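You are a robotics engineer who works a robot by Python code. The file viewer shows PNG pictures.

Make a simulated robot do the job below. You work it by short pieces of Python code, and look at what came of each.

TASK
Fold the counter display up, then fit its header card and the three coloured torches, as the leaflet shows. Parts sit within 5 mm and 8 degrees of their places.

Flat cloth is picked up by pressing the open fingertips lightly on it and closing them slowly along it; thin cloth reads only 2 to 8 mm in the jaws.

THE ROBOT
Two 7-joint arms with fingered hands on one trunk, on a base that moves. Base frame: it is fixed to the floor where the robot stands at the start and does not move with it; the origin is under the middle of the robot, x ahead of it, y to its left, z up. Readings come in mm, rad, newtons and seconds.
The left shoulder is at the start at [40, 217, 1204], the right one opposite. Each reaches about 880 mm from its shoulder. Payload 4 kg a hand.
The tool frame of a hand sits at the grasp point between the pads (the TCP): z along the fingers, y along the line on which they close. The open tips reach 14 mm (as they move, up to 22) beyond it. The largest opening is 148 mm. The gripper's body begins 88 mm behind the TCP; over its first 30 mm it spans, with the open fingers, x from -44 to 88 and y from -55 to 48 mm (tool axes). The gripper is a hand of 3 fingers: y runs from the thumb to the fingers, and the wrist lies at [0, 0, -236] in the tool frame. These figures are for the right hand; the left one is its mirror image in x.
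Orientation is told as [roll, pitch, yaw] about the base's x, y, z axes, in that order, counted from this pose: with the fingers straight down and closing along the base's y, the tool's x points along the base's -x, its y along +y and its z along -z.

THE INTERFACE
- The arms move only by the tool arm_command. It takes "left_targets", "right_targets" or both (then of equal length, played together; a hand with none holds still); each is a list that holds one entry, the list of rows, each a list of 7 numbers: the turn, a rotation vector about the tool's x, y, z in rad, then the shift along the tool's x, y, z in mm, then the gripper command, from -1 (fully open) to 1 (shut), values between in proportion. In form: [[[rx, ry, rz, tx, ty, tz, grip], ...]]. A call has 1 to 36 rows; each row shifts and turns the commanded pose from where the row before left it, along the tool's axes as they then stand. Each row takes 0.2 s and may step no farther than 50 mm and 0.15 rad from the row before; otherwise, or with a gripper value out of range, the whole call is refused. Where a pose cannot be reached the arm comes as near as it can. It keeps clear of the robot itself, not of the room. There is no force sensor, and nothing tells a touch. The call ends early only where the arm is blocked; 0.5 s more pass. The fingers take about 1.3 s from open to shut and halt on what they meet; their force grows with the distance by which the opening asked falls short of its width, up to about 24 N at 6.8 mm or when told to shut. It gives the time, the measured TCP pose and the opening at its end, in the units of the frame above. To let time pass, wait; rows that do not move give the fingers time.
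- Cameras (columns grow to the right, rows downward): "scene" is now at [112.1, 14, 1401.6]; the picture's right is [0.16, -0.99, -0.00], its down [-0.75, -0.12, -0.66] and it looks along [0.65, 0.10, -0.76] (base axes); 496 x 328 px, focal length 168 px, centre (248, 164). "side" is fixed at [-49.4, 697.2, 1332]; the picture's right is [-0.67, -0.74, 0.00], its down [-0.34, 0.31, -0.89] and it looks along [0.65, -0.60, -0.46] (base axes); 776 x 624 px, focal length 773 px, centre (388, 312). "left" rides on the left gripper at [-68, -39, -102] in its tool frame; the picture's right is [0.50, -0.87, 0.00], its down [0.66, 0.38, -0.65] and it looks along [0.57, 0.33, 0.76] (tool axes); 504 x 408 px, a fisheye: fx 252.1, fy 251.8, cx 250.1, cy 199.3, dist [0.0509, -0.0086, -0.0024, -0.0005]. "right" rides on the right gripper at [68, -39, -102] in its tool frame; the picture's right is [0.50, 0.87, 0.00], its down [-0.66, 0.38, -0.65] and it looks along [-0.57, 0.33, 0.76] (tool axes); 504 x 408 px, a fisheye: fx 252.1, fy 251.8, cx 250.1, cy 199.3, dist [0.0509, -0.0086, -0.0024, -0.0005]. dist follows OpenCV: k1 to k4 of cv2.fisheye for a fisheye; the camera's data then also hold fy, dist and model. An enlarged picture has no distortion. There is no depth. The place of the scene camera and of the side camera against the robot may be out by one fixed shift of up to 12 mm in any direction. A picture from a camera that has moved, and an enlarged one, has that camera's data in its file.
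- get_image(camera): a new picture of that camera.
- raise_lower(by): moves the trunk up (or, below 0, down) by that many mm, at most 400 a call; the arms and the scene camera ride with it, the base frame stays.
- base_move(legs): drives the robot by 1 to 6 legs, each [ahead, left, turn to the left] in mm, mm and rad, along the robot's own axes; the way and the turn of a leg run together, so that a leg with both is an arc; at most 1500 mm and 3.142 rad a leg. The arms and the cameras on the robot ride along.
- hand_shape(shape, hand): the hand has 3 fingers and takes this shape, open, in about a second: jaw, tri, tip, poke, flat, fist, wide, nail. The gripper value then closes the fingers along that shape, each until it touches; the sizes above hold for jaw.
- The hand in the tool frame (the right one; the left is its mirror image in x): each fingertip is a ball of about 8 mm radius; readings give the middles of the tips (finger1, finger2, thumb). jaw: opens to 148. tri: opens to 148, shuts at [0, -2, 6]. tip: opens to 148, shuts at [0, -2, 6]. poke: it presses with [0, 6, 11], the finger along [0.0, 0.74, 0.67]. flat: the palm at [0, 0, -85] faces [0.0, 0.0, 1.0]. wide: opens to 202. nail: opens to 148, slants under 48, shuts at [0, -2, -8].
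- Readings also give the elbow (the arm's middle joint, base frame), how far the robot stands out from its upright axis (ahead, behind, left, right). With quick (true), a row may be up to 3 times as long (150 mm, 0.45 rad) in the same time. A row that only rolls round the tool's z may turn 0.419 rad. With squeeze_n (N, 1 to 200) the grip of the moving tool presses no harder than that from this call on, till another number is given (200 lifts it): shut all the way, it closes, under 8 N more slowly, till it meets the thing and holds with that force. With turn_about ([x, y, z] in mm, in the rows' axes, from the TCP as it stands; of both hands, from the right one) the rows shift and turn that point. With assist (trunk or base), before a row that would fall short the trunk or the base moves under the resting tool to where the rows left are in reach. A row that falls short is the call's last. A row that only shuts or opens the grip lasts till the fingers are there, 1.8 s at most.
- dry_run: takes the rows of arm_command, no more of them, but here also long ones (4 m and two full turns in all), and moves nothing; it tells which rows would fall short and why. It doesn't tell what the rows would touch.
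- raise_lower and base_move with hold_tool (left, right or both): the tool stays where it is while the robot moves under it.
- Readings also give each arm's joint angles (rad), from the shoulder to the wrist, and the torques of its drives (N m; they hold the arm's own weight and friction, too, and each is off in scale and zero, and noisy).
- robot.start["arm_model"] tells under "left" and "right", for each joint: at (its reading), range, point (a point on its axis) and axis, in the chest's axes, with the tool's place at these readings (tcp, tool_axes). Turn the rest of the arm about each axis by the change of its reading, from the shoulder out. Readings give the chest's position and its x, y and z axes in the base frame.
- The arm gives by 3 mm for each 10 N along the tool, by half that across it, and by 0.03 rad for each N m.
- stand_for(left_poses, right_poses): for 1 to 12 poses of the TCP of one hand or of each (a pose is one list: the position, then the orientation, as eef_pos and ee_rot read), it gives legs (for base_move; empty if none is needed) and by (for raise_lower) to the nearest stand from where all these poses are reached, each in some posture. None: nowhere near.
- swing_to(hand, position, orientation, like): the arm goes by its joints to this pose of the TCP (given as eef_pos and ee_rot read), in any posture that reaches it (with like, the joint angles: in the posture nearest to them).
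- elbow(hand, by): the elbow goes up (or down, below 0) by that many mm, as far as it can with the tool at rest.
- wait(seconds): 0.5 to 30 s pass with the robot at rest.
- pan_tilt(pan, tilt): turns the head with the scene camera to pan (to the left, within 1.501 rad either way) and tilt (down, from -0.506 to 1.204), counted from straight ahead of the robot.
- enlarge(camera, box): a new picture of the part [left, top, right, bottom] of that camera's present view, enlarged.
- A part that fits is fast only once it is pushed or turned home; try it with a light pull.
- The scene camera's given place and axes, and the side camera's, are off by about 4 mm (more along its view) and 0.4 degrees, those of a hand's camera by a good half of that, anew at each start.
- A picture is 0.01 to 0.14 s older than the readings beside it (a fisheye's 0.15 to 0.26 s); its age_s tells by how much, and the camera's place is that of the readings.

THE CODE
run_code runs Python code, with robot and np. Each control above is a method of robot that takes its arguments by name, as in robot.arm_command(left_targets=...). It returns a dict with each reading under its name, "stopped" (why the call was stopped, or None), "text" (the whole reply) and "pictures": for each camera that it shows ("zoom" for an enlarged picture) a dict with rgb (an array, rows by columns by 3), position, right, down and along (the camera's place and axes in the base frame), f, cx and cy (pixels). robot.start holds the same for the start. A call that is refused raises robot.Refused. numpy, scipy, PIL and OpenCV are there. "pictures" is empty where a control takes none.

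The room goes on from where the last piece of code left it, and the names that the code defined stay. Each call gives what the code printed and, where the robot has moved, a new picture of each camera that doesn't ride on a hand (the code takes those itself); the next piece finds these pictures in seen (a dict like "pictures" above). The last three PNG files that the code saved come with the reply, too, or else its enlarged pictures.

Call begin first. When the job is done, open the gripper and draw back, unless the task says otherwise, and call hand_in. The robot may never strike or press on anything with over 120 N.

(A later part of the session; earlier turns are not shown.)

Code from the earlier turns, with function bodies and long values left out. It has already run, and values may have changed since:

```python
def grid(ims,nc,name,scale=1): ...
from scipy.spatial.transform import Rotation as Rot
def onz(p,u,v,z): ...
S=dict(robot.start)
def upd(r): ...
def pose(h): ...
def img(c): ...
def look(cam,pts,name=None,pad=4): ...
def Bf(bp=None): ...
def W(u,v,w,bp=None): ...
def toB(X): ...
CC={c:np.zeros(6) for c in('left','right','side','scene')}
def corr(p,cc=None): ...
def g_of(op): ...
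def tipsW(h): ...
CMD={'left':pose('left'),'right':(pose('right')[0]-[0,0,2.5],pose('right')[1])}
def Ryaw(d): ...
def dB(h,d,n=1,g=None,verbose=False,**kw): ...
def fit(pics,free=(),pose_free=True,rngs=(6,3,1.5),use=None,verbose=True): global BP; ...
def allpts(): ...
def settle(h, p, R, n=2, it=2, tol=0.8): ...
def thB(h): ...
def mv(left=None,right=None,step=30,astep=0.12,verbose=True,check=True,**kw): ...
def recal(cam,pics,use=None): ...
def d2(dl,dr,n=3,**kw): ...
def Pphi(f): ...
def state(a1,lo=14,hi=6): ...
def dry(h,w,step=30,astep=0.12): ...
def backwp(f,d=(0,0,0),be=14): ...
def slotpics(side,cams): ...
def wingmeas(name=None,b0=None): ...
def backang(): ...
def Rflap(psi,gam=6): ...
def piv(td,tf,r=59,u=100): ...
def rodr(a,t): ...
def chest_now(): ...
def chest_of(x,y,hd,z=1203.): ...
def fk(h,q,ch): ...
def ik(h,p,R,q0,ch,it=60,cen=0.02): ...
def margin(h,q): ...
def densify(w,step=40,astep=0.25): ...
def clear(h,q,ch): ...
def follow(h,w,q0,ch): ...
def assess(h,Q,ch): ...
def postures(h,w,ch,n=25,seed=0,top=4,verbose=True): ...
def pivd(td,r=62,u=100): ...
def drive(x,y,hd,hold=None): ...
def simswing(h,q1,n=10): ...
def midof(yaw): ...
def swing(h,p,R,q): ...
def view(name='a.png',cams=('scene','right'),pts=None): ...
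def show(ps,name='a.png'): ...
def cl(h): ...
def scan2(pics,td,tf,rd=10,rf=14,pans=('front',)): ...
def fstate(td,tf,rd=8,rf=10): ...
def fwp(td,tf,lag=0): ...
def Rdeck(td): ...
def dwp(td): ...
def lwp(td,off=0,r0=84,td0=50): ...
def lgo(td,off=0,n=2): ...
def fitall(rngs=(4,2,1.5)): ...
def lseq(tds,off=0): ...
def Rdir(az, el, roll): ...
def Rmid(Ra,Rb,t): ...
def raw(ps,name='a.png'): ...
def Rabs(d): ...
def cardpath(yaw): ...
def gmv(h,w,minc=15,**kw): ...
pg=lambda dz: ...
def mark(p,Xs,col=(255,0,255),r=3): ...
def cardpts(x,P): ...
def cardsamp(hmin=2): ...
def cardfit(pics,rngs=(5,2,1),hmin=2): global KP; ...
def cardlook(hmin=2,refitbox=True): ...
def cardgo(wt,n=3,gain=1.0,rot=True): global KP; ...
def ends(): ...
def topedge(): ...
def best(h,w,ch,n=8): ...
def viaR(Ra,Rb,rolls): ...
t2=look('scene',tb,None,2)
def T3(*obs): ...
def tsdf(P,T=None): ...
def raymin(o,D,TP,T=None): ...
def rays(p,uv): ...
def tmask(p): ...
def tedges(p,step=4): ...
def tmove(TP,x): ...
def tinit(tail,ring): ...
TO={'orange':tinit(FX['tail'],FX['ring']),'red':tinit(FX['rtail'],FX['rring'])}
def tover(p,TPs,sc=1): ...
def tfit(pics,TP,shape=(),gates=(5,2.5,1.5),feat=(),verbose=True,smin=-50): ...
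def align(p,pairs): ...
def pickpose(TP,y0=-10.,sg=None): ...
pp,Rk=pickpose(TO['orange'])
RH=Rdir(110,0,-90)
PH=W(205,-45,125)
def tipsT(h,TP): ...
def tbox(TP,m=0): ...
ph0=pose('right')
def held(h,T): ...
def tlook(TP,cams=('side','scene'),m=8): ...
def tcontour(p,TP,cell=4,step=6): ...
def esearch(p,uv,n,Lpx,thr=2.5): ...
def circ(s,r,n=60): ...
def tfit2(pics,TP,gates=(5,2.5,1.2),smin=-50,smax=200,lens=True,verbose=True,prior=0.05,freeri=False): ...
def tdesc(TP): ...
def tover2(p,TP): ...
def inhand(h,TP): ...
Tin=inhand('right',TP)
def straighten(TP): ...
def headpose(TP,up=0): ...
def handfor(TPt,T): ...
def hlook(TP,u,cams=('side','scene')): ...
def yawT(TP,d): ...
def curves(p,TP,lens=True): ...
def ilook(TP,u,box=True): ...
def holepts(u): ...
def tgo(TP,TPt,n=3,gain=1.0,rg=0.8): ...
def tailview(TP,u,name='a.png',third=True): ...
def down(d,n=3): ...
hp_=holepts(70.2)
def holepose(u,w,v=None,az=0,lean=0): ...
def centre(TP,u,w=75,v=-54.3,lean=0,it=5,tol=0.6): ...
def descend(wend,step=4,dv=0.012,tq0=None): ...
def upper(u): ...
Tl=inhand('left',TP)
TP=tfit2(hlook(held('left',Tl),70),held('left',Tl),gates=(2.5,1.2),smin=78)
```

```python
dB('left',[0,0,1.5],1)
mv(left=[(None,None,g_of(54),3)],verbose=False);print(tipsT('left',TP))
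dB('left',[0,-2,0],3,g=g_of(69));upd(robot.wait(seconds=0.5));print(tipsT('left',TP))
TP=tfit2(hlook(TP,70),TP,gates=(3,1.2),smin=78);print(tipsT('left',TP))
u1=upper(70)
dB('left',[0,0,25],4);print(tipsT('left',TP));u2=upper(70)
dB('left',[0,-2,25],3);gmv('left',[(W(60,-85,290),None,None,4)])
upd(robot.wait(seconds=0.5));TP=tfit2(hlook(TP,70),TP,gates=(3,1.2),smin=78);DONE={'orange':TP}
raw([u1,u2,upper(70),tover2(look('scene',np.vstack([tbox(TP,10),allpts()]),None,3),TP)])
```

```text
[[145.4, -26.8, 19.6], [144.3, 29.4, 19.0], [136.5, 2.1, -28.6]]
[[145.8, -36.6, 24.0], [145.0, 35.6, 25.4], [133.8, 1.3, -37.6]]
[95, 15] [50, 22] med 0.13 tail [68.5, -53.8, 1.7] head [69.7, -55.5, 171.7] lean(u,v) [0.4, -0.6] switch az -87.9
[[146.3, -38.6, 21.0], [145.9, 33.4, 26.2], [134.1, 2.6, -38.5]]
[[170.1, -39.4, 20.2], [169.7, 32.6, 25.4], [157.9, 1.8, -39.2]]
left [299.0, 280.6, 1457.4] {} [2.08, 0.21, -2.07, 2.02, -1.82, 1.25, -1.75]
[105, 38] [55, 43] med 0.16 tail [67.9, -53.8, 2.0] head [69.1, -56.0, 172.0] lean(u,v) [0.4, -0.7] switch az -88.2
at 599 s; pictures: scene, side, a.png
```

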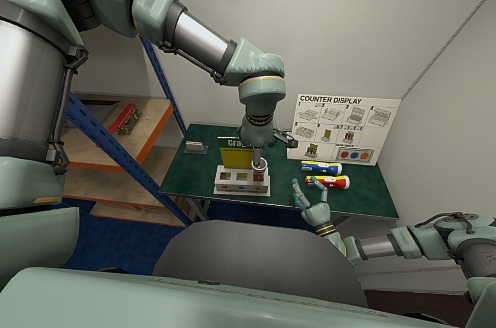

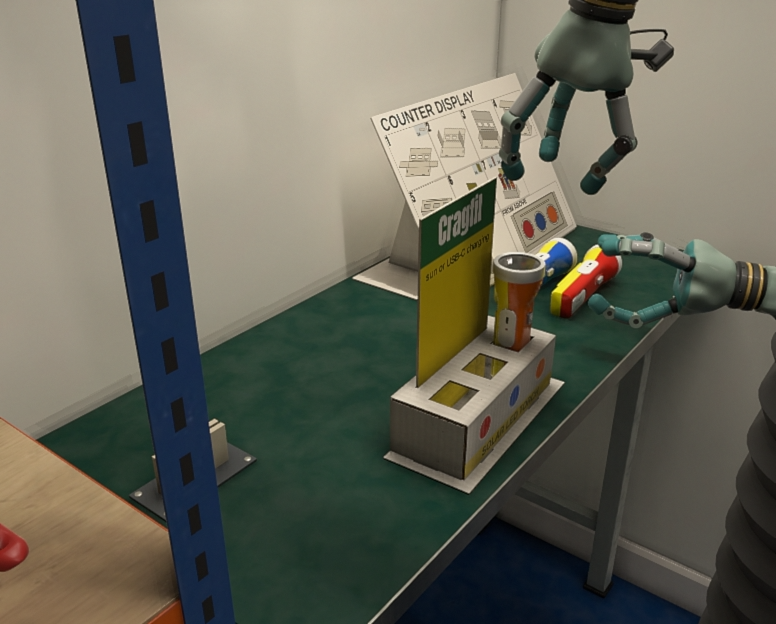

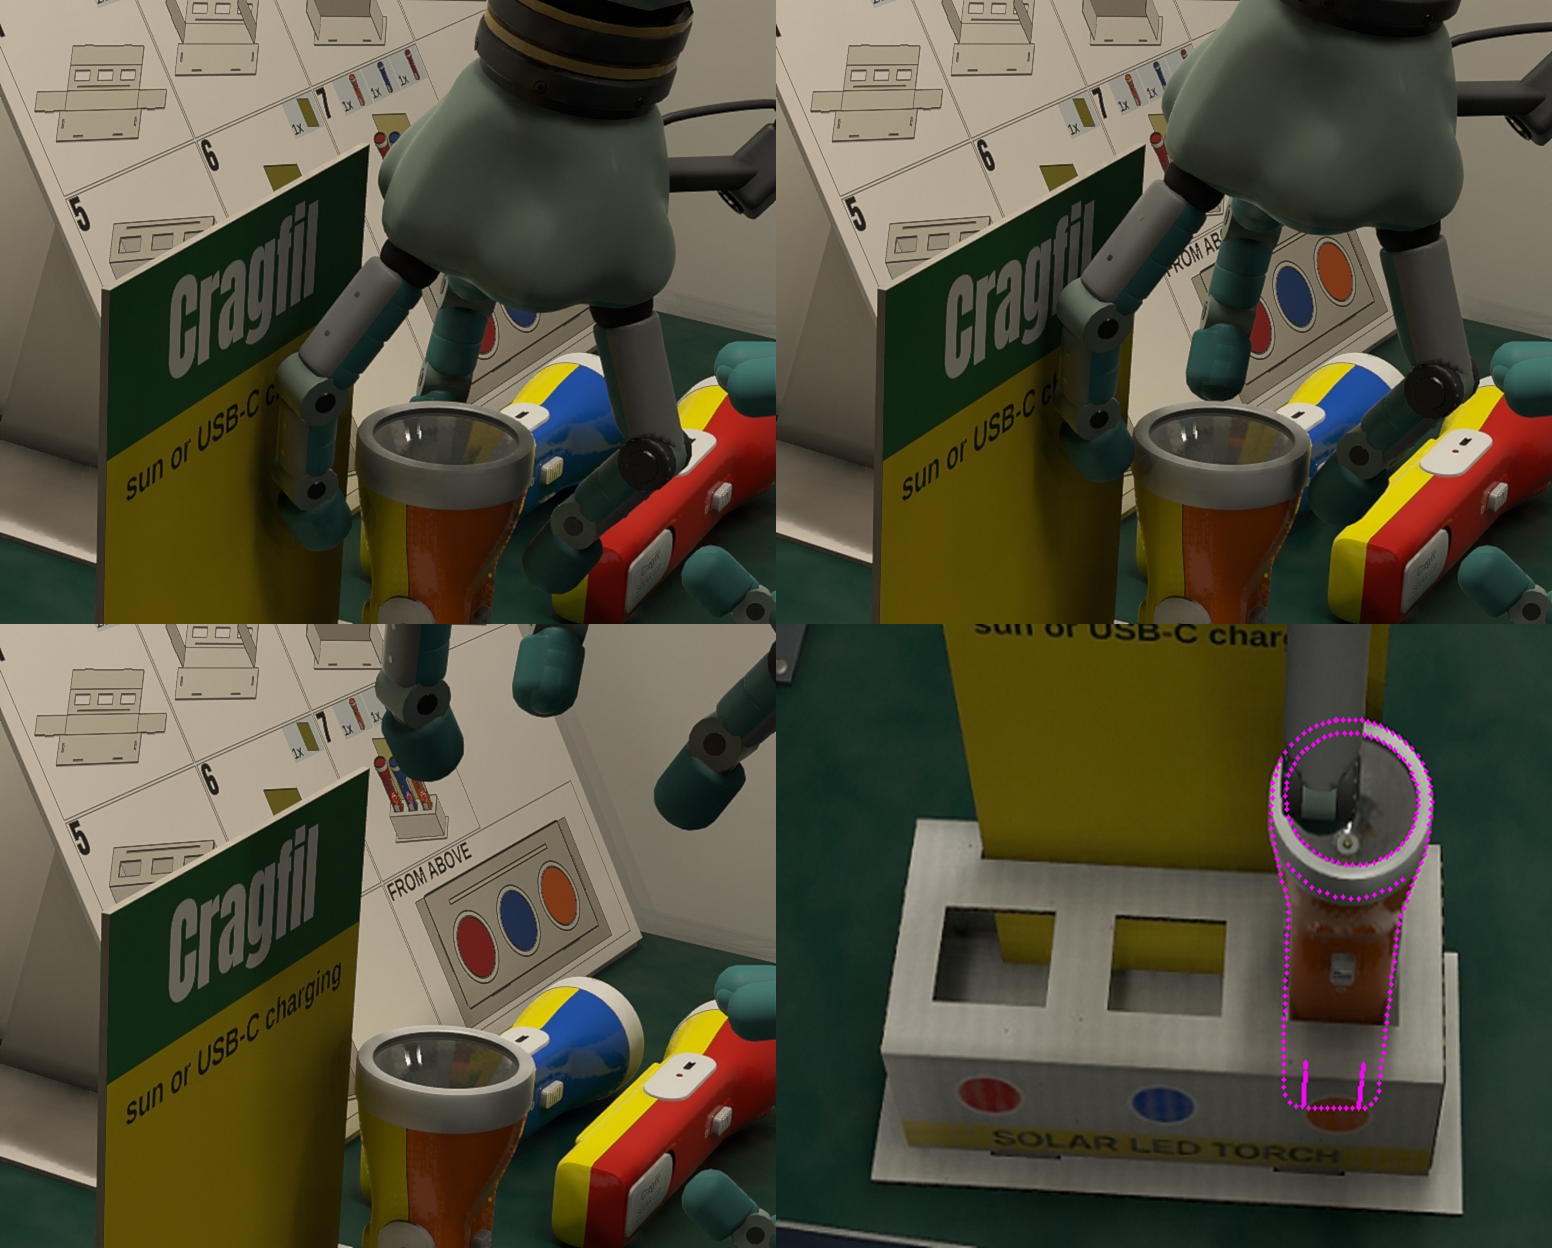

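```python
gmv('left',[(W(20,-90,330),Ryaw(-30),g_of(86)),(W(0,-90,330),Ryaw(22))])
pR,RR_=CMD['right']
ppb,Rkb=pickpose(TO['blue'])
gmv('right',[(W(240,-90,160),Rmid(Rk,RH,.66)),(W(270,-75,170),Rmid(Rk,RH,.33))])
gmv('right',[(ppb+Bf()@[0,-20,130],Rkb,g_of(72))])
for u,v in((90,70),(767,137)):
    X=onz(corr(t2),u*496/776,v*328/624,803);print(X,(X-TO['blue'][0])@TO['blue'][1])
upd(robot.wait(seconds=0.5))
zs=tlook(TO['blue'],('side','scene','right'),25);raw([tover2(z,TO['blue']) for z in zs])
```

```text
left [273.2, 348.8, 1456.3] {'shelf': 89} [2.06, 0.4, -2.0, 1.94, -1.63, 1.44, -0.17]
right [296.3, -370.4, 1041.7] {} [0.61, 0.5, -0.88, 2.27, 1.52, -2.84, 1.69]
right [378.1, -346.9, 1136.5] {} [0.98, 0.48, -0.76, 1.34, 1.79, -2.41, 1.49]
[644.9 -53.7 803. ] [-63.4 -20.2  45.2]
[ 722.8 -472.1  803. ] [361.2 -36.4  69.6]
at 610 s; pictures: scene, side, a.png
```

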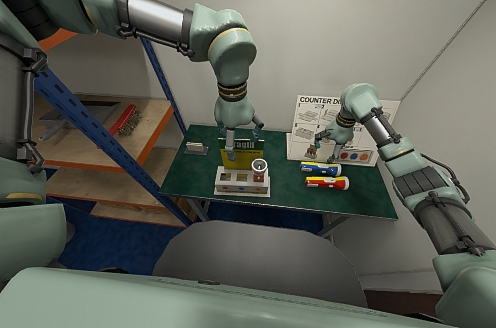

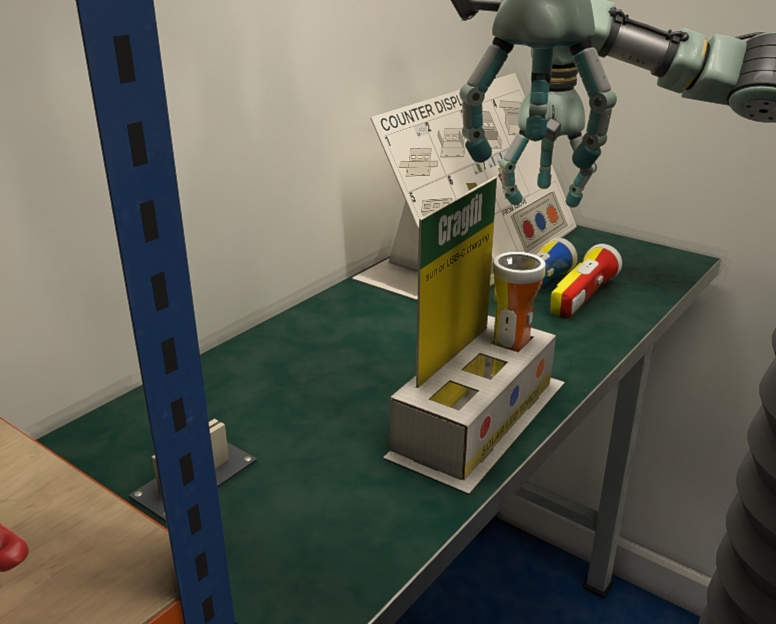

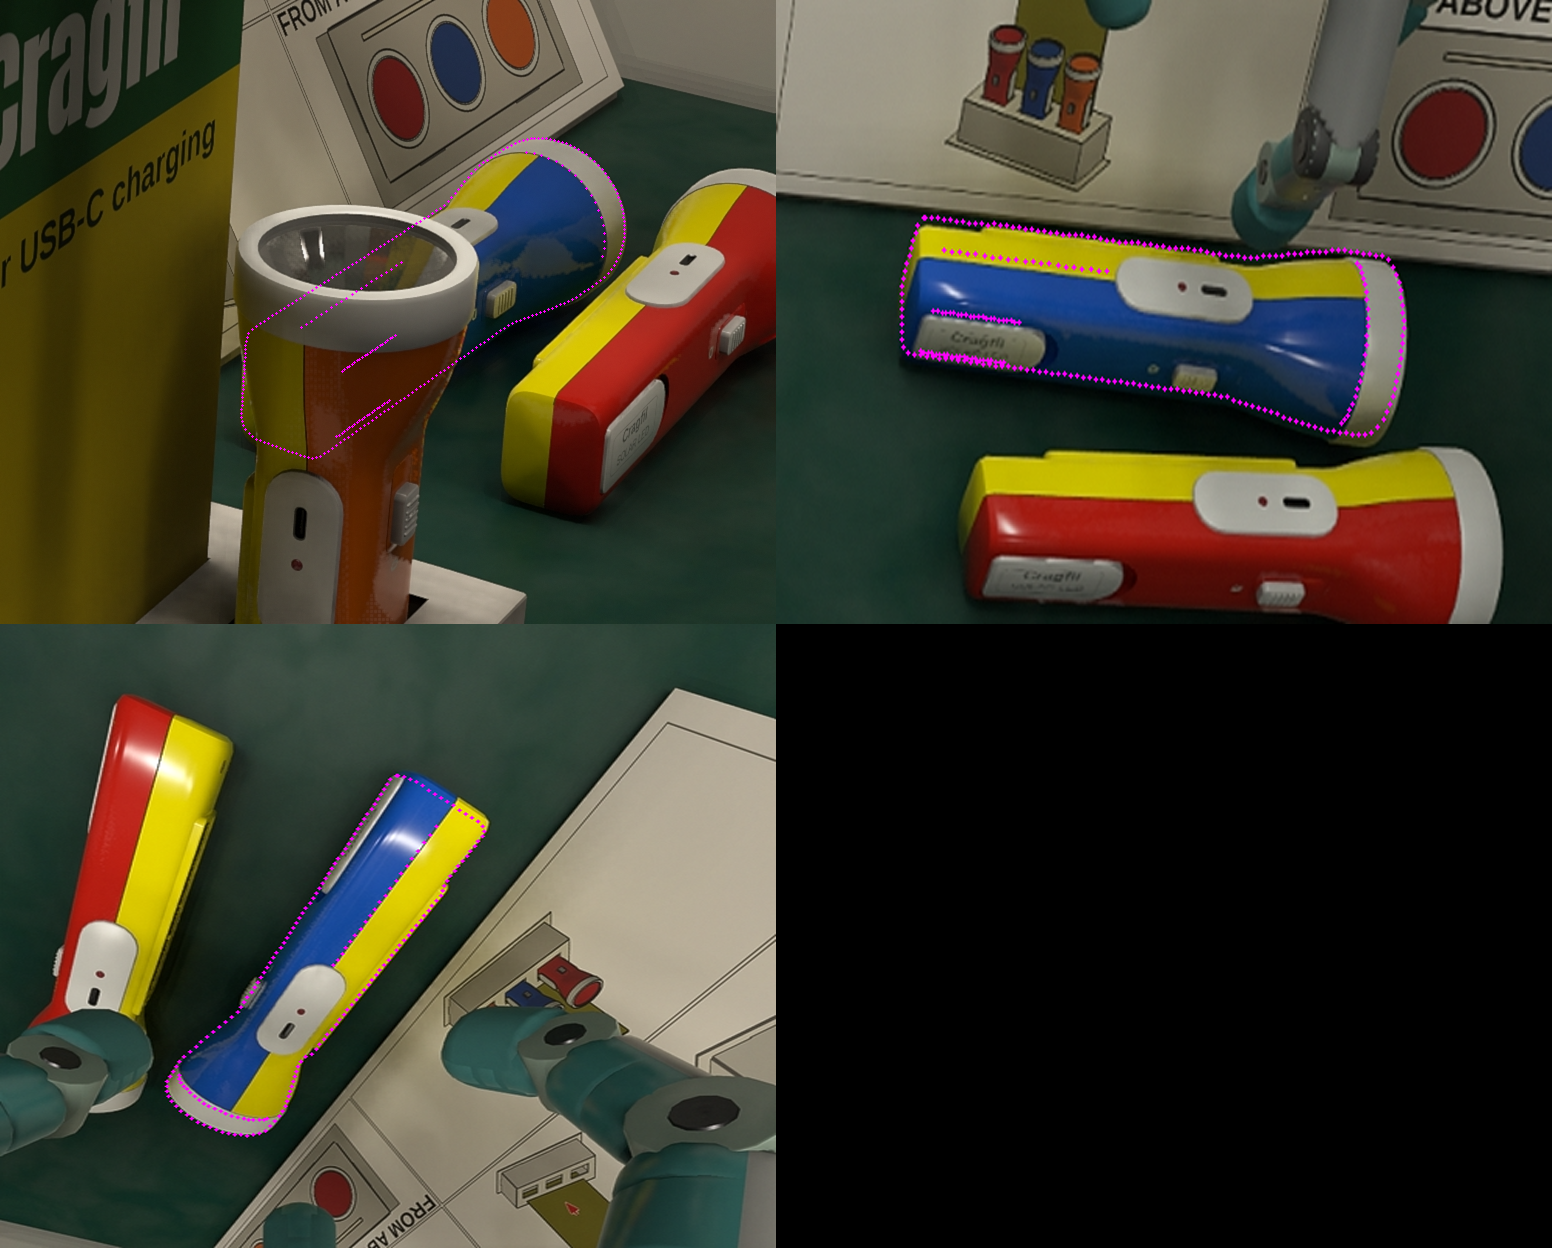

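```python
upd(robot.elbow(hand='right',by=200));cl('right')
p1=look('side',allpts(),None,8);p2=look('scene',allpts(),None,6)
CC['scene']=np.array([0.2,-2.6,3.8,0,-2.8,4.6]);fit([p1,p2],use=['base','deck'],rngs=(2,1.2));recal('scene',[p2],['base','deck']);print(S['chest position'])
gmv('right',[(ppb+[0,0,45],Rkb,g_of(72))])
print(settle('right',ppb+[0,0,38],Rkb),tipsT('right',TO['blue']))
upd(robot.wait(seconds=0.5))
bx=np.vstack([tbox(TO['blue']),tipsW('right')])
zs=[look(c,bx,None,6) for c in('side','scene','right')]
raw([mark(tover2(z,TO['blue']),tipsW('right')) for z in zs])
```

```text
right [412.5, -357.1, 1336.4] {} [1.72, 0.54, -2.22, 1.34, 2.15, -1.25, 1.11]
fit [488.6 131.3 804.6] 13.52 {'back': 90.4, 'wl': 89.7, 'wr': 89.8, 'deck': 89.4, 'front': 90.0} [(81, 0.09), (88, 0.15)] {'base': 49, 'wl': 0, 'wr': 0, 'deck': 120, 'front': 0}
scene [-2.  -2.2  3.7  0.4  0.2  5.6] 0.14528256442108506
[-7.5, -43.5, 1303.6]
right [420.1, -322.5, 1255.7] {} [1.48, 0.45, -2.13, 1.06, 2.08, -1.2, 0.98]
[ 2.5 -0.7 -0. ] [[37.6, 38.0, 32.4], [114.2, 38.6, 32.3], [76.2, 37.3, -34.3]]
at 617 s; pictures: scene, side, a.png
```

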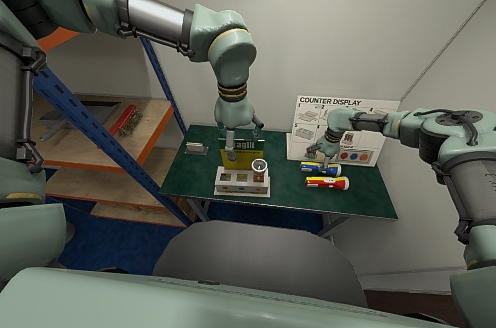

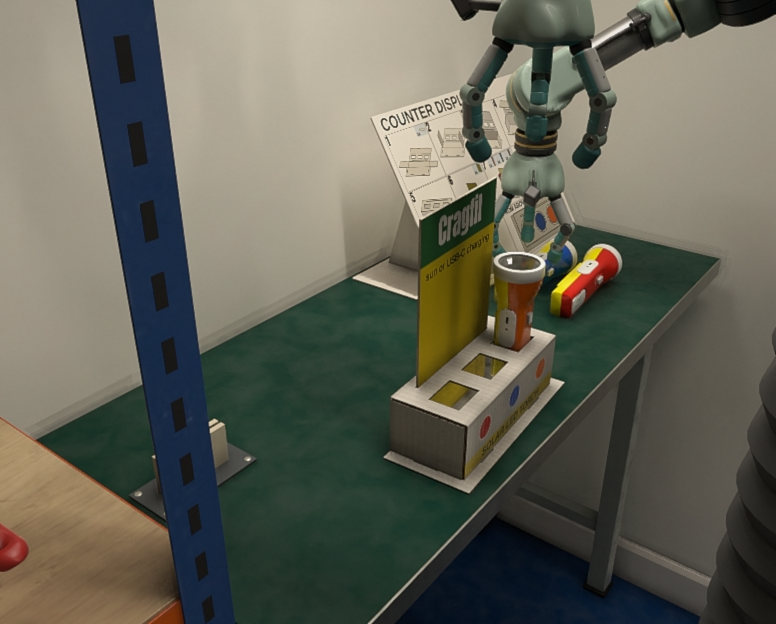

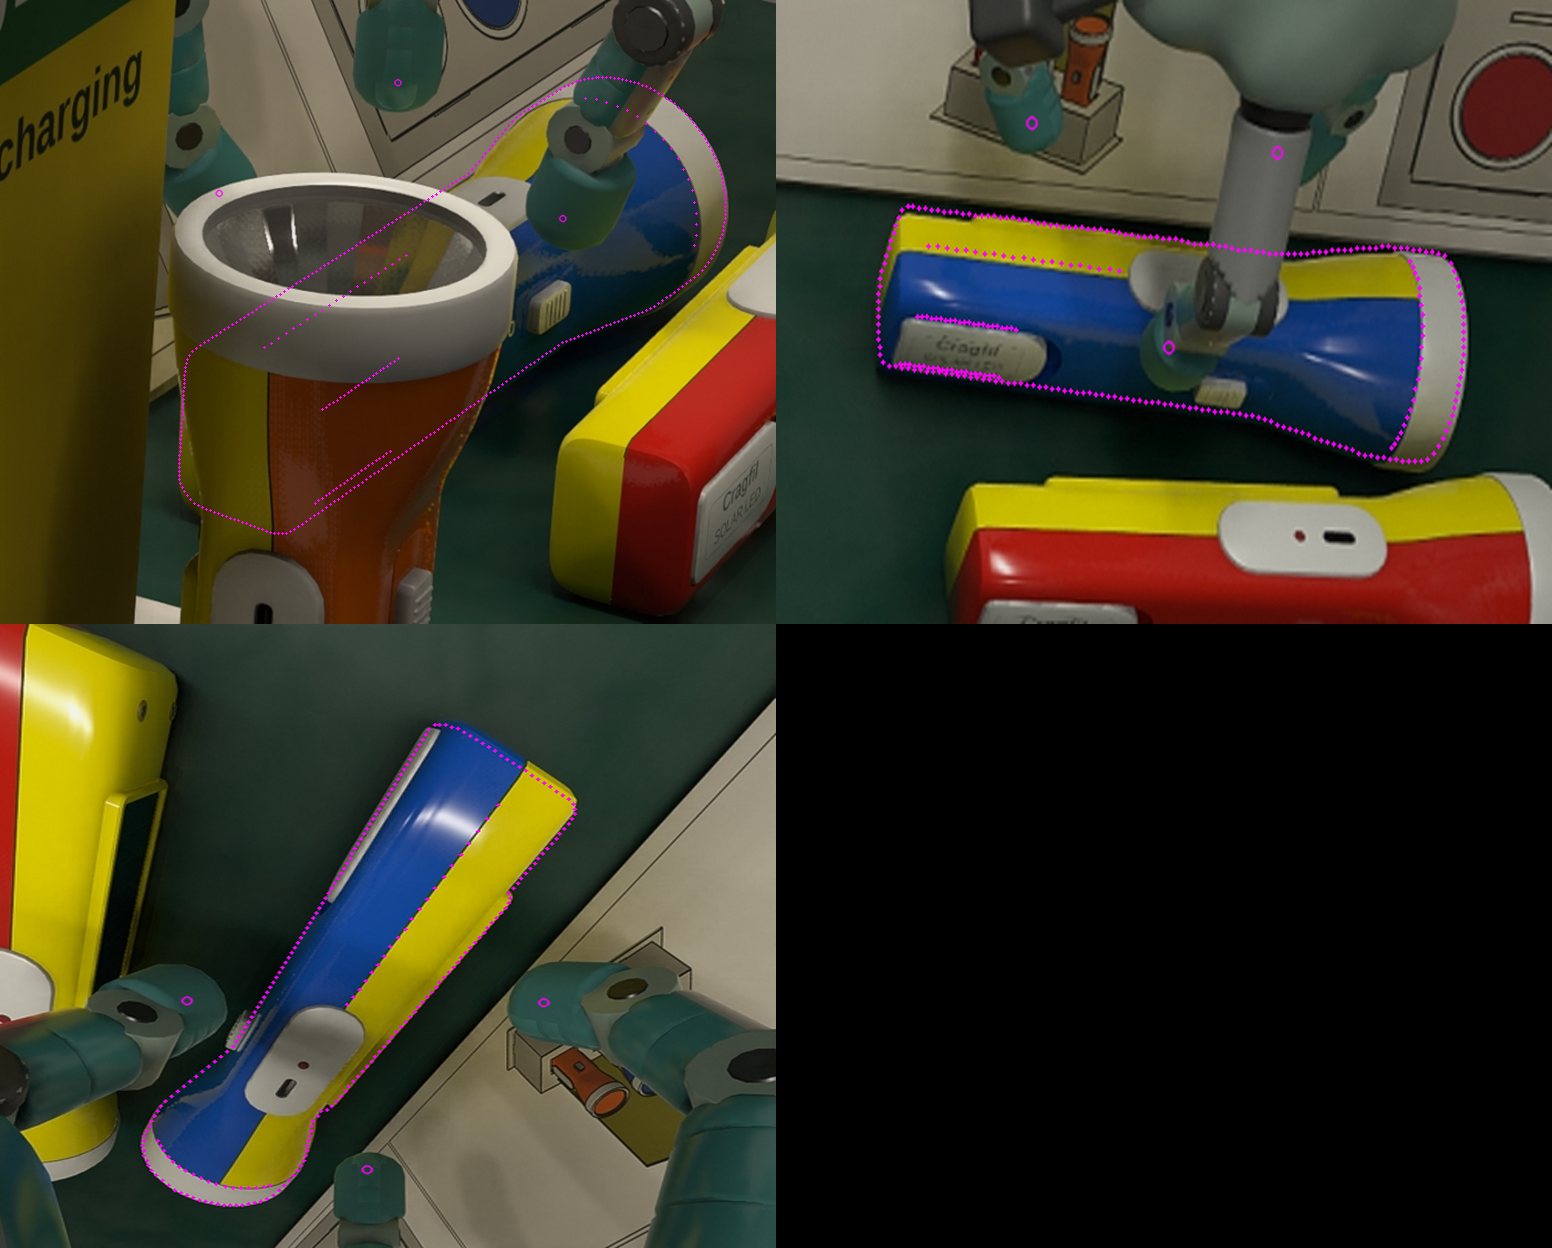

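```python
def pick(name):
    global ph0,Tin
    TPk=TO[name];pp,Rk_=pickpose(TPk)
    e=pp+[0,0,38]-pose('right')[0]
    mv(right=[(CMD['right'][0]+e*[0.8,0.8,0]+[0,0,-37.5],Rk_,None,4)],verbose=False);print(tipsT('right',TPk))
    t=np.array(tipsT('right',TPk));assert t[2,0]<79 and abs(t[:,1].mean())<4
    mv(right=[(None,None,g_of(56),3)],verbose=False);print(tipsT('right',TPk))
    mv(right=[(None,None,g_of(36),5),(None,None,1,2)],verbose=False,squeeze_n=200);print(S['right_opening'],tipsT('right',TPk))
    upd(robot.wait(seconds=0.5));r0=img('right')['rgb'].copy();Tin=inhand('right',TPk)
    mv(right=[(CMD['right'][0]+[0,0,25],Rk_,None,4)],verbose=False);upd(robot.wait(seconds=0.5));print(S['right_opening'],S['right_fingertips'])
    grid([r0,img('right')['rgb']],2,'a.png');return pp,Rk_
pp,Rk=pick('blue')
```

```text
[[31.8, 3.3, 31.9], [108.4, 3.9, 31.7], [70.5, 2.6, -34.9]]
[[40.5, 2.4, 26.6], [101.4, 3.1, 27.1], [70.8, 3.5, -27.4]]
45.0 [[56.4, 5.8, 22.8], [87.7, 6.7, 21.0], [72.5, 3.1, -21.6]]
43.0 [[8.0, 12.0, 0.1], [-7.7, 11.8, 0.7], [0.1, -32.8, 5.0]]
at 624 s; pictures: scene, side, a.png
```

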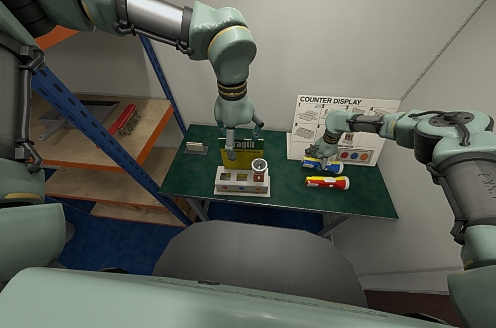

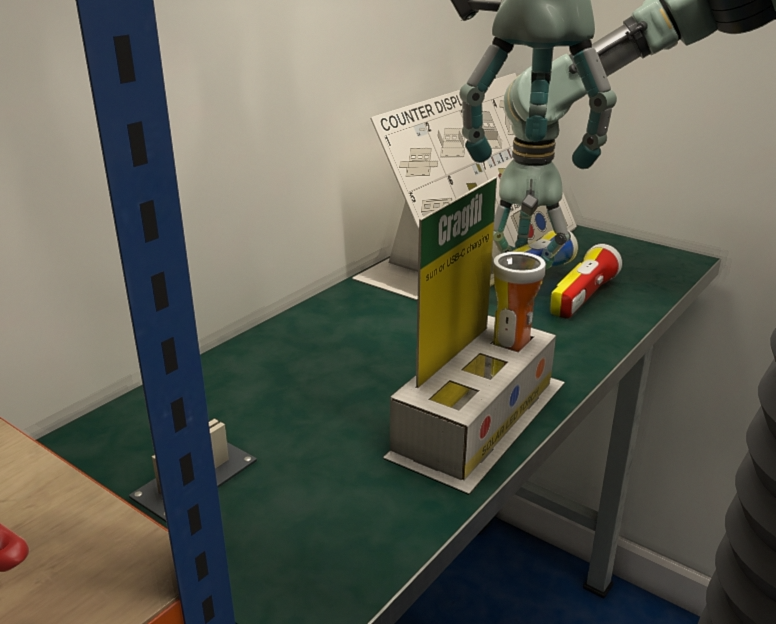

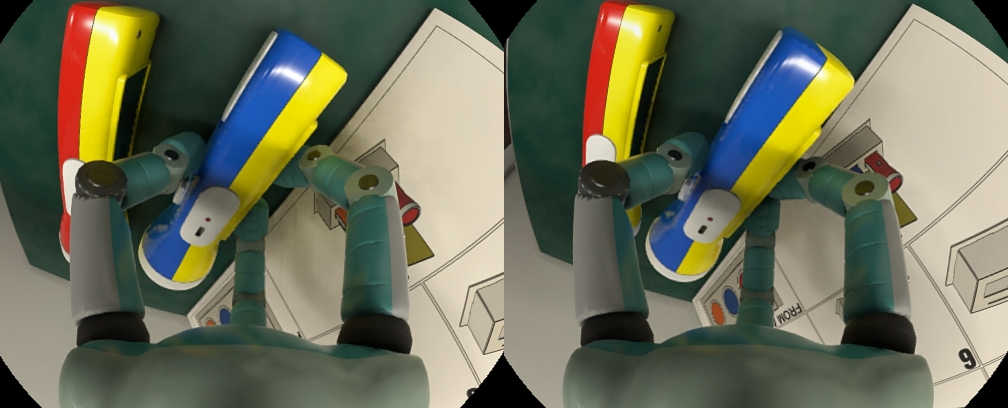

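```python
a0=img('right')['rgb'].copy();upd(robot.wait(seconds=2));a1=img('right')['rgb'].copy();print(S['right_opening'],S['right_fingertips'])
TP=held('right',Tin)
zs=tlook(TP,('side','scene','right'),12)
def pitchT(TP,d,s0=72):
    Rr=Rot.from_rotvec(TP[1][:,2]*np.radians(d)).as_matrix();c=TP[0]+TP[1][:,0]*s0;R=Rr@TP[1];return c-R[:,0]*s0,R
for d in(-8,8): print(d,pitchT(TP,d)[1][2,0])
sg=1 if pitchT(TP,8)[1][2,0]<TP[1][2,0] else -1
TPf=tfit2(zs[1:],pitchT(TP,sg*8),gates=(5,2.5,1.2));print(tipsT('right',TPf),np.degrees(np.arcsin(TPf[1][2,0])))
raw([tover2(z,TPf) for z in zs]);grid([a0,a1],2,'b.png')
```

```text
43.5 [[9.1, 10.8, -0.2], [-9.5, 11.7, 0.2], [0.6, -32.9, 4.4]]
-8 0.17585180813867926
8 -0.10226060520980566
[79, 57] [29, 13] med 0.28 tail [273.2, 57.2, 53.0] head [441.5, 36.2, 40.7] lean(u,v) [81.8, -7.1] switch az -97.2
[[60.2, 7.7, 22.5], [78.7, 9.5, 23.8], [70.1, 4.1, -21.0]] -4.163980112164901
at 626 s; pictures: scene, side, a.png, b.png
```

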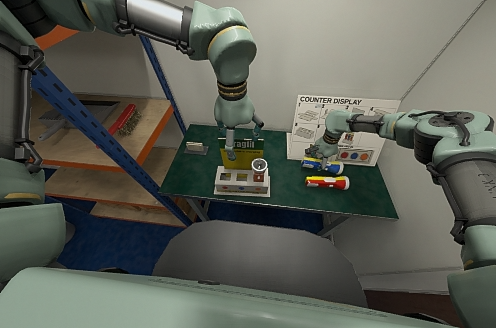

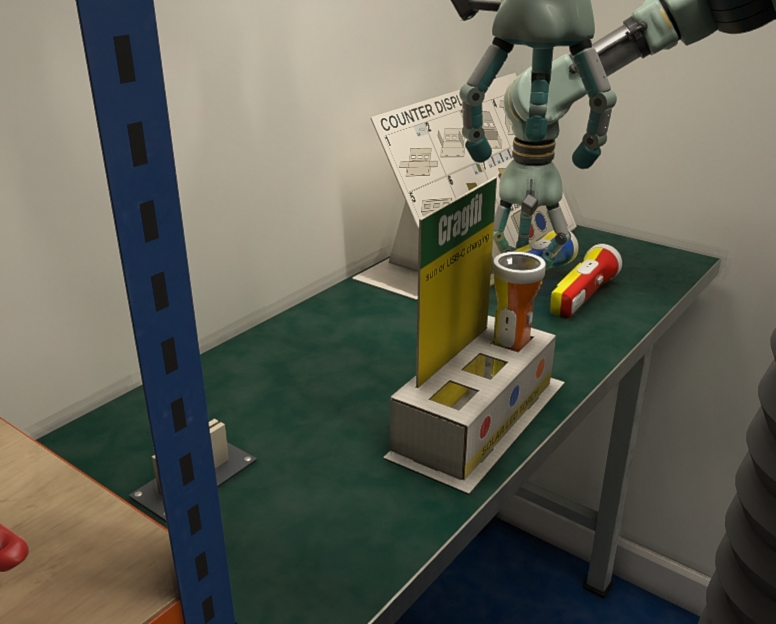

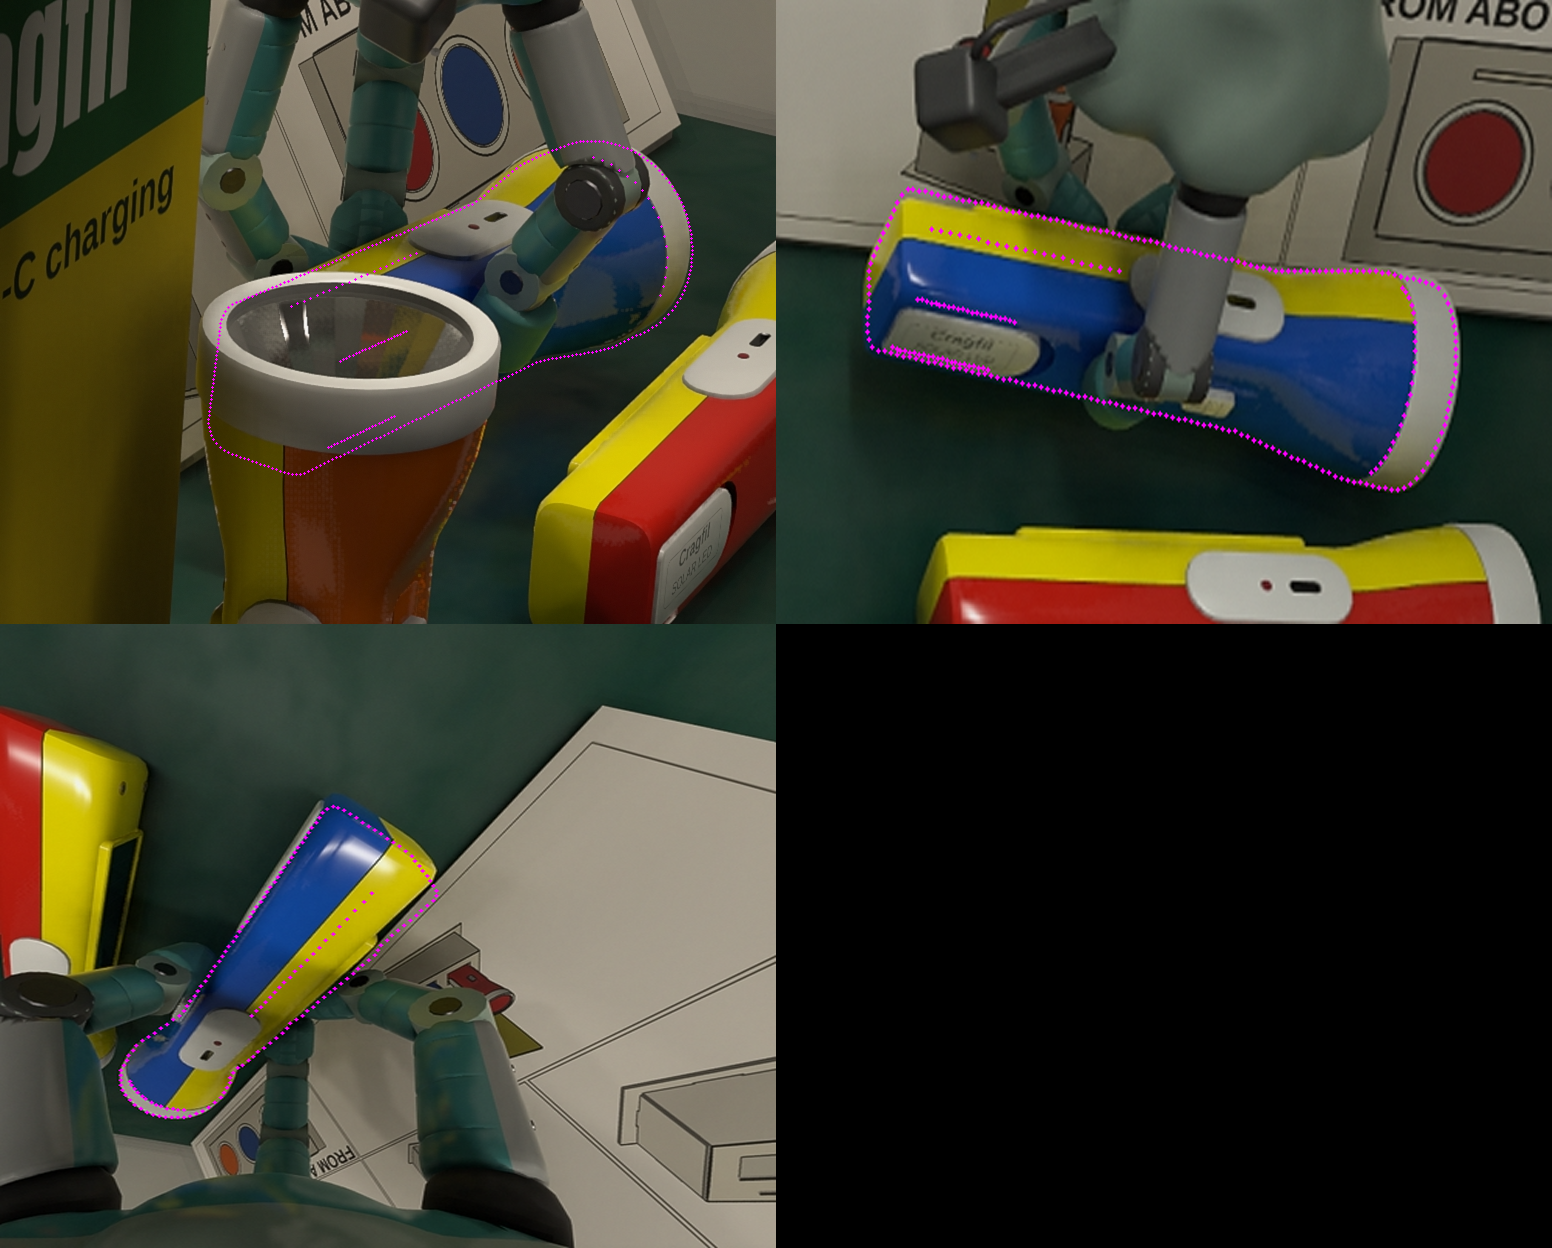

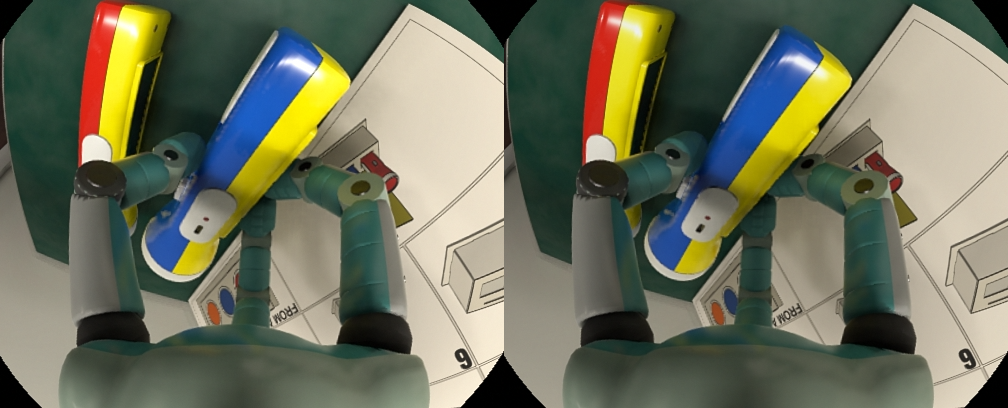

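```python
mv(right=[(CMD['right'][0]+[0,0,-24],None,None,6)],verbose=False);print(tipsT('right',TO['blue']))
mv(right=[(None,None,g_of(44),3),(None,None,g_of(70),5)],verbose=False);upd(robot.wait(seconds=0.7));print(tipsT('right',TO['blue']))
zs=tlook(TO['blue'],('side','scene','right'),12)
Tb=tfit2(zs[2:],TO['blue'],gates=(5,2.5,1.2),prior=0.3);print((Tb[0]-TO['blue'][0])@TO['blue'][1],tipsT('right',Tb))
raw([tover2(z,Tb) for z in zs])
```

```text
[[60.1, 7.9, 20.6], [78.8, 8.6, 20.2], [69.2, 3.6, -22.5]]
[[33.5, 2.6, 30.1], [107.6, 3.5, 29.9], [70.4, 2.4, -34.5]]
[77] [37] med 0.24 tail [271.8, 58.3, 13.7] head [440.0, 38.4, 27.7] lean(u,v) [81.8, -6.7] switch az -96.3
[-2.2 -6.5  1.3] [[35.9, 5.1, 29.5], [109.9, 2.6, 29.6], [73.2, 8.3, -34.8]]
at 631 s; pictures: scene, side, a.png
```

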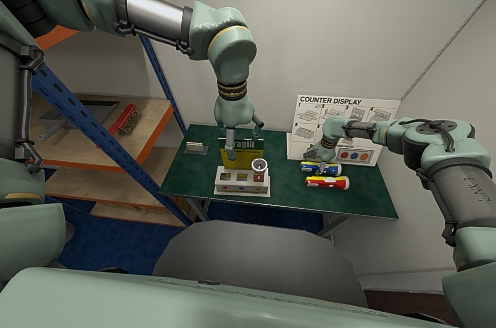

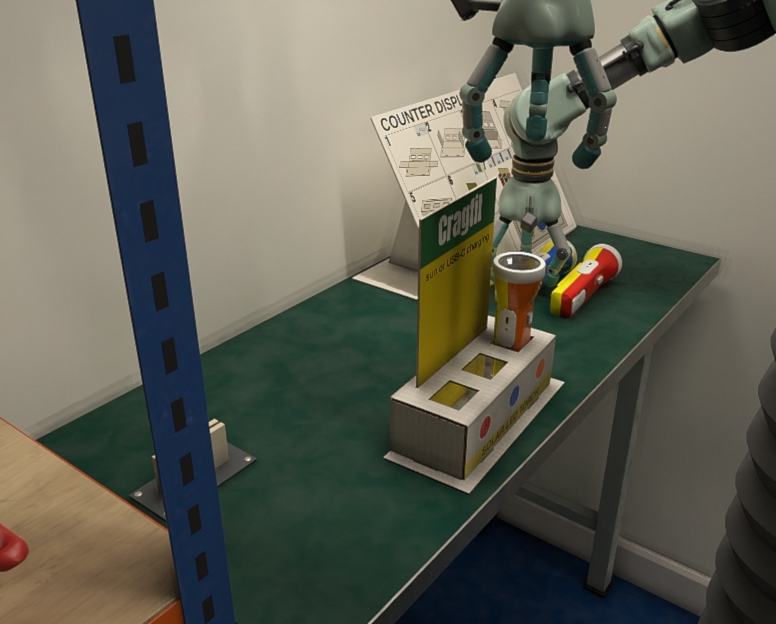

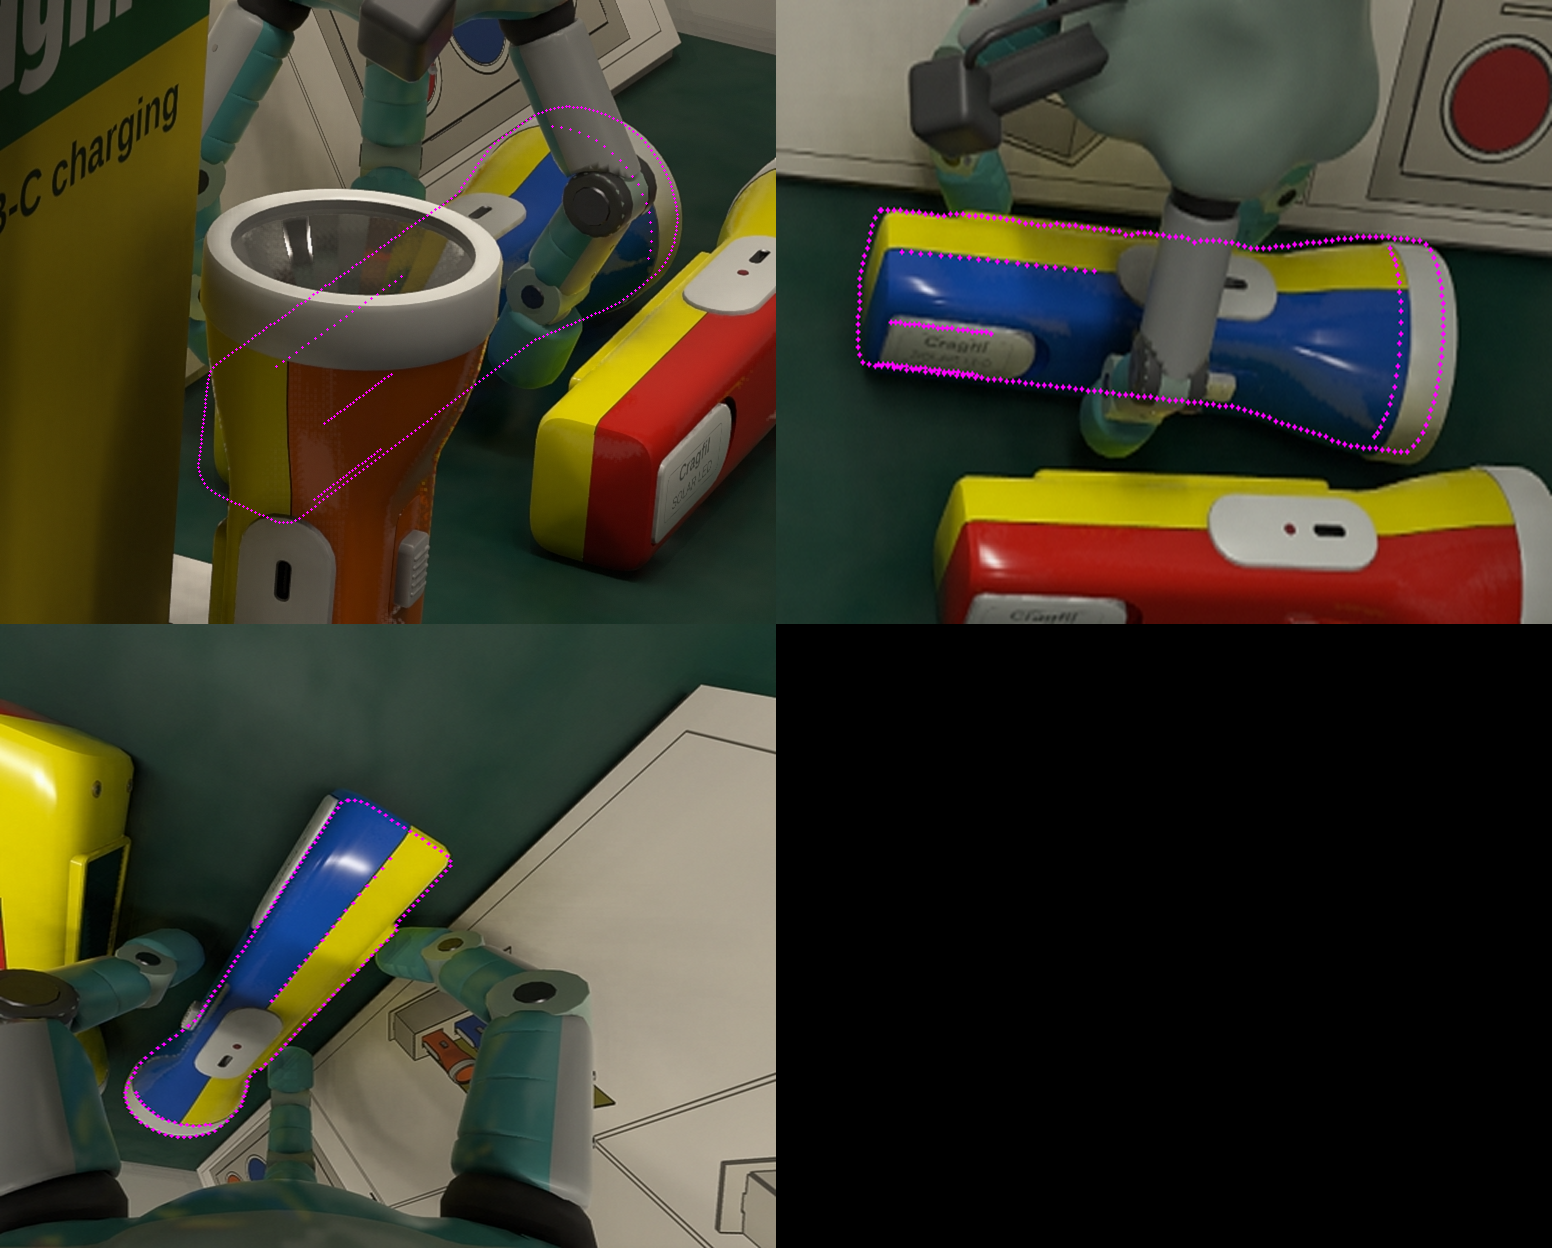

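```python
TPk=TO['blue']
mv(right=[(CMD['right'][0]+TPk[1]@[3.5,-5,1],None,None,2)],verbose=False);print(tipsT('right',TPk))
mv(right=[(None,None,g_of(54),3)],verbose=False);print(tipsT('right',TPk))
mv(right=[(None,None,g_of(38),5),(None,None,None,3)],verbose=False);print(S['right_opening'],S['right_fingertips'],tipsT('right',TPk))
upd(robot.wait(seconds=0.5));r0=img('right')['rgb'].copy();Tin=inhand('right',TPk)
mv(right=[(CMD['right'][0]+[0,0,20],None,None,4)],verbose=False);upd(robot.wait(seconds=0.5));print(S['right_opening'],S['right_fingertips'])
r1=img('right')['rgb'].copy();upd(robot.wait(seconds=1.5));print(S['right_opening'],S['right_fingertips'])
grid([r0,r1,img('right')['rgb']],3,'a.png')
```

```text
[[37.6, -2.0, 32.2], [111.7, -1.1, 32.0], [74.5, -2.2, -32.4]]
[[43.9, -2.1, 28.6], [104.3, -2.0, 27.8], [74.1, -1.8, -25.4]]
39.6 [[8.8, 12.8, 1.6], [-8.9, 12.8, -0.5], [0.2, -30.9, 6.3]] [[65.5, 2.2, 23.4], [83.2, 4.4, 23.5], [74.2, -2.4, -20.3]]
40.8 [[12.1, 13.9, 2.7], [-13.1, 13.4, 2.4], [0.0, -31.6, 6.1]]
40.7 [[11.4, 12.7, 2.2], [-11.5, 14.1, 1.4], [-0.3, -30.7, 6.2]]
at 640 s; pictures: scene, side, a.png
```

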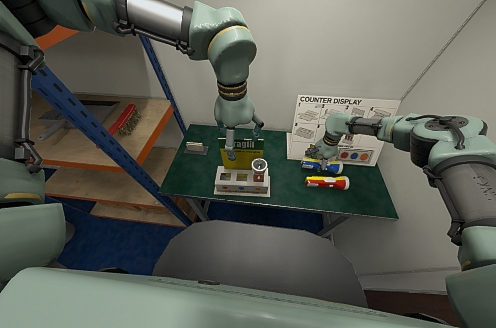

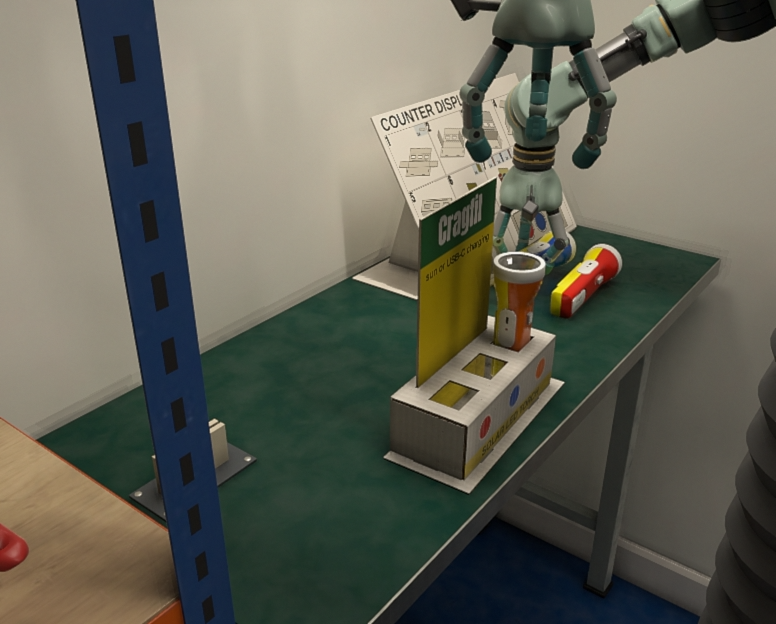

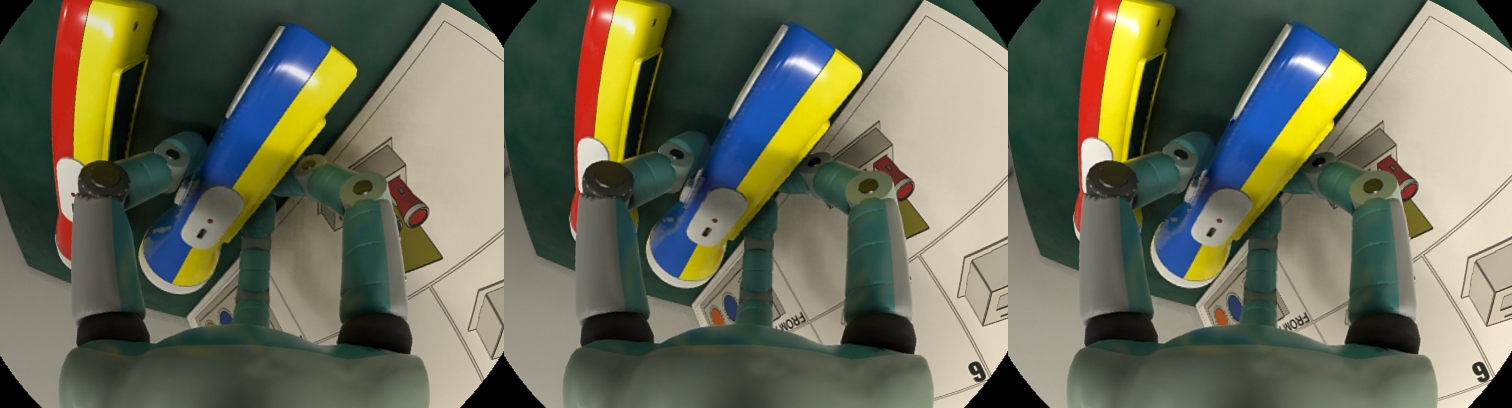

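```python
mv(right=[(None,None,g_of(33),2)],verbose=False);print(S['right_opening'],S['right_fingertips'])
gmv('right',[(pp+Bf()@[0,-25,100],Rk,None,6)])
ims=[r1,img('right')['rgb']];print(S['right_fingertips'])
gmv('right',[(W(280,-50,160),Rmid(Rk,RH,.33),None,8)]);ims.append(img('right')['rgb']);print(S['right_fingertips'])
gmv('right',[(W(235,-55,155),Rmid(Rk,RH,.66),None,8)]);ims.append(img('right')['rgb']);print(S['right_fingertips'])
gmv('right',[(PH+Bf()@[5,-5,15],RH,None,8)]);upd(robot.wait(seconds=0.5));ims.append(img('right')['rgb']);print(S['right_fingertips'])
grid(ims,3,'b.png')
TP=held('right',Tin);zs=tlook(TP,('side','scene'),20);raw([tover2(z,TP) for z in zs])
```

```text
38.9 [[6.8, 13.0, 0.6], [-7.0, 13.0, -1.3], [-0.3, -30.7, 6.2]]
right [417.0, -358.0, 1308.2] {} [1.64, 0.55, -2.17, 1.34, 2.07, -1.24, 1.13]
[[6.8, 13.0, 0.6], [-7.0, 13.0, -1.3], [-0.3, -30.7, 6.2]]
right [414.9, -359.6, 1300.9] {} [1.66, 0.55, -2.2, 2.21, 1.24, -1.71, 1.95]
[[6.8, 13.0, 0.6], [-7.0, 13.0, -1.3], [-0.3, -30.7, 6.2]]
right [389.5, -364.5, 1181.5] {'body': 91} [1.23, 0.55, -2.2, 2.26, 0.56, -2.23, 1.75]
[[6.8, 13.0, 0.6], [-6.9, 13.5, -0.4], [-0.3, -30.7, 6.2]]
right [364.0, -396.5, 1146.5] {'right': 104, 'table': 104} [1.12, 0.62, -2.39, 1.93, -0.5, -1.78, 1.27]
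[[6.8, 13.0, 0.6], [-5.6, 13.3, -0.6], [-0.3, -30.7, 6.2]]
at 649 s; pictures: scene, side, b.png, a.png
```

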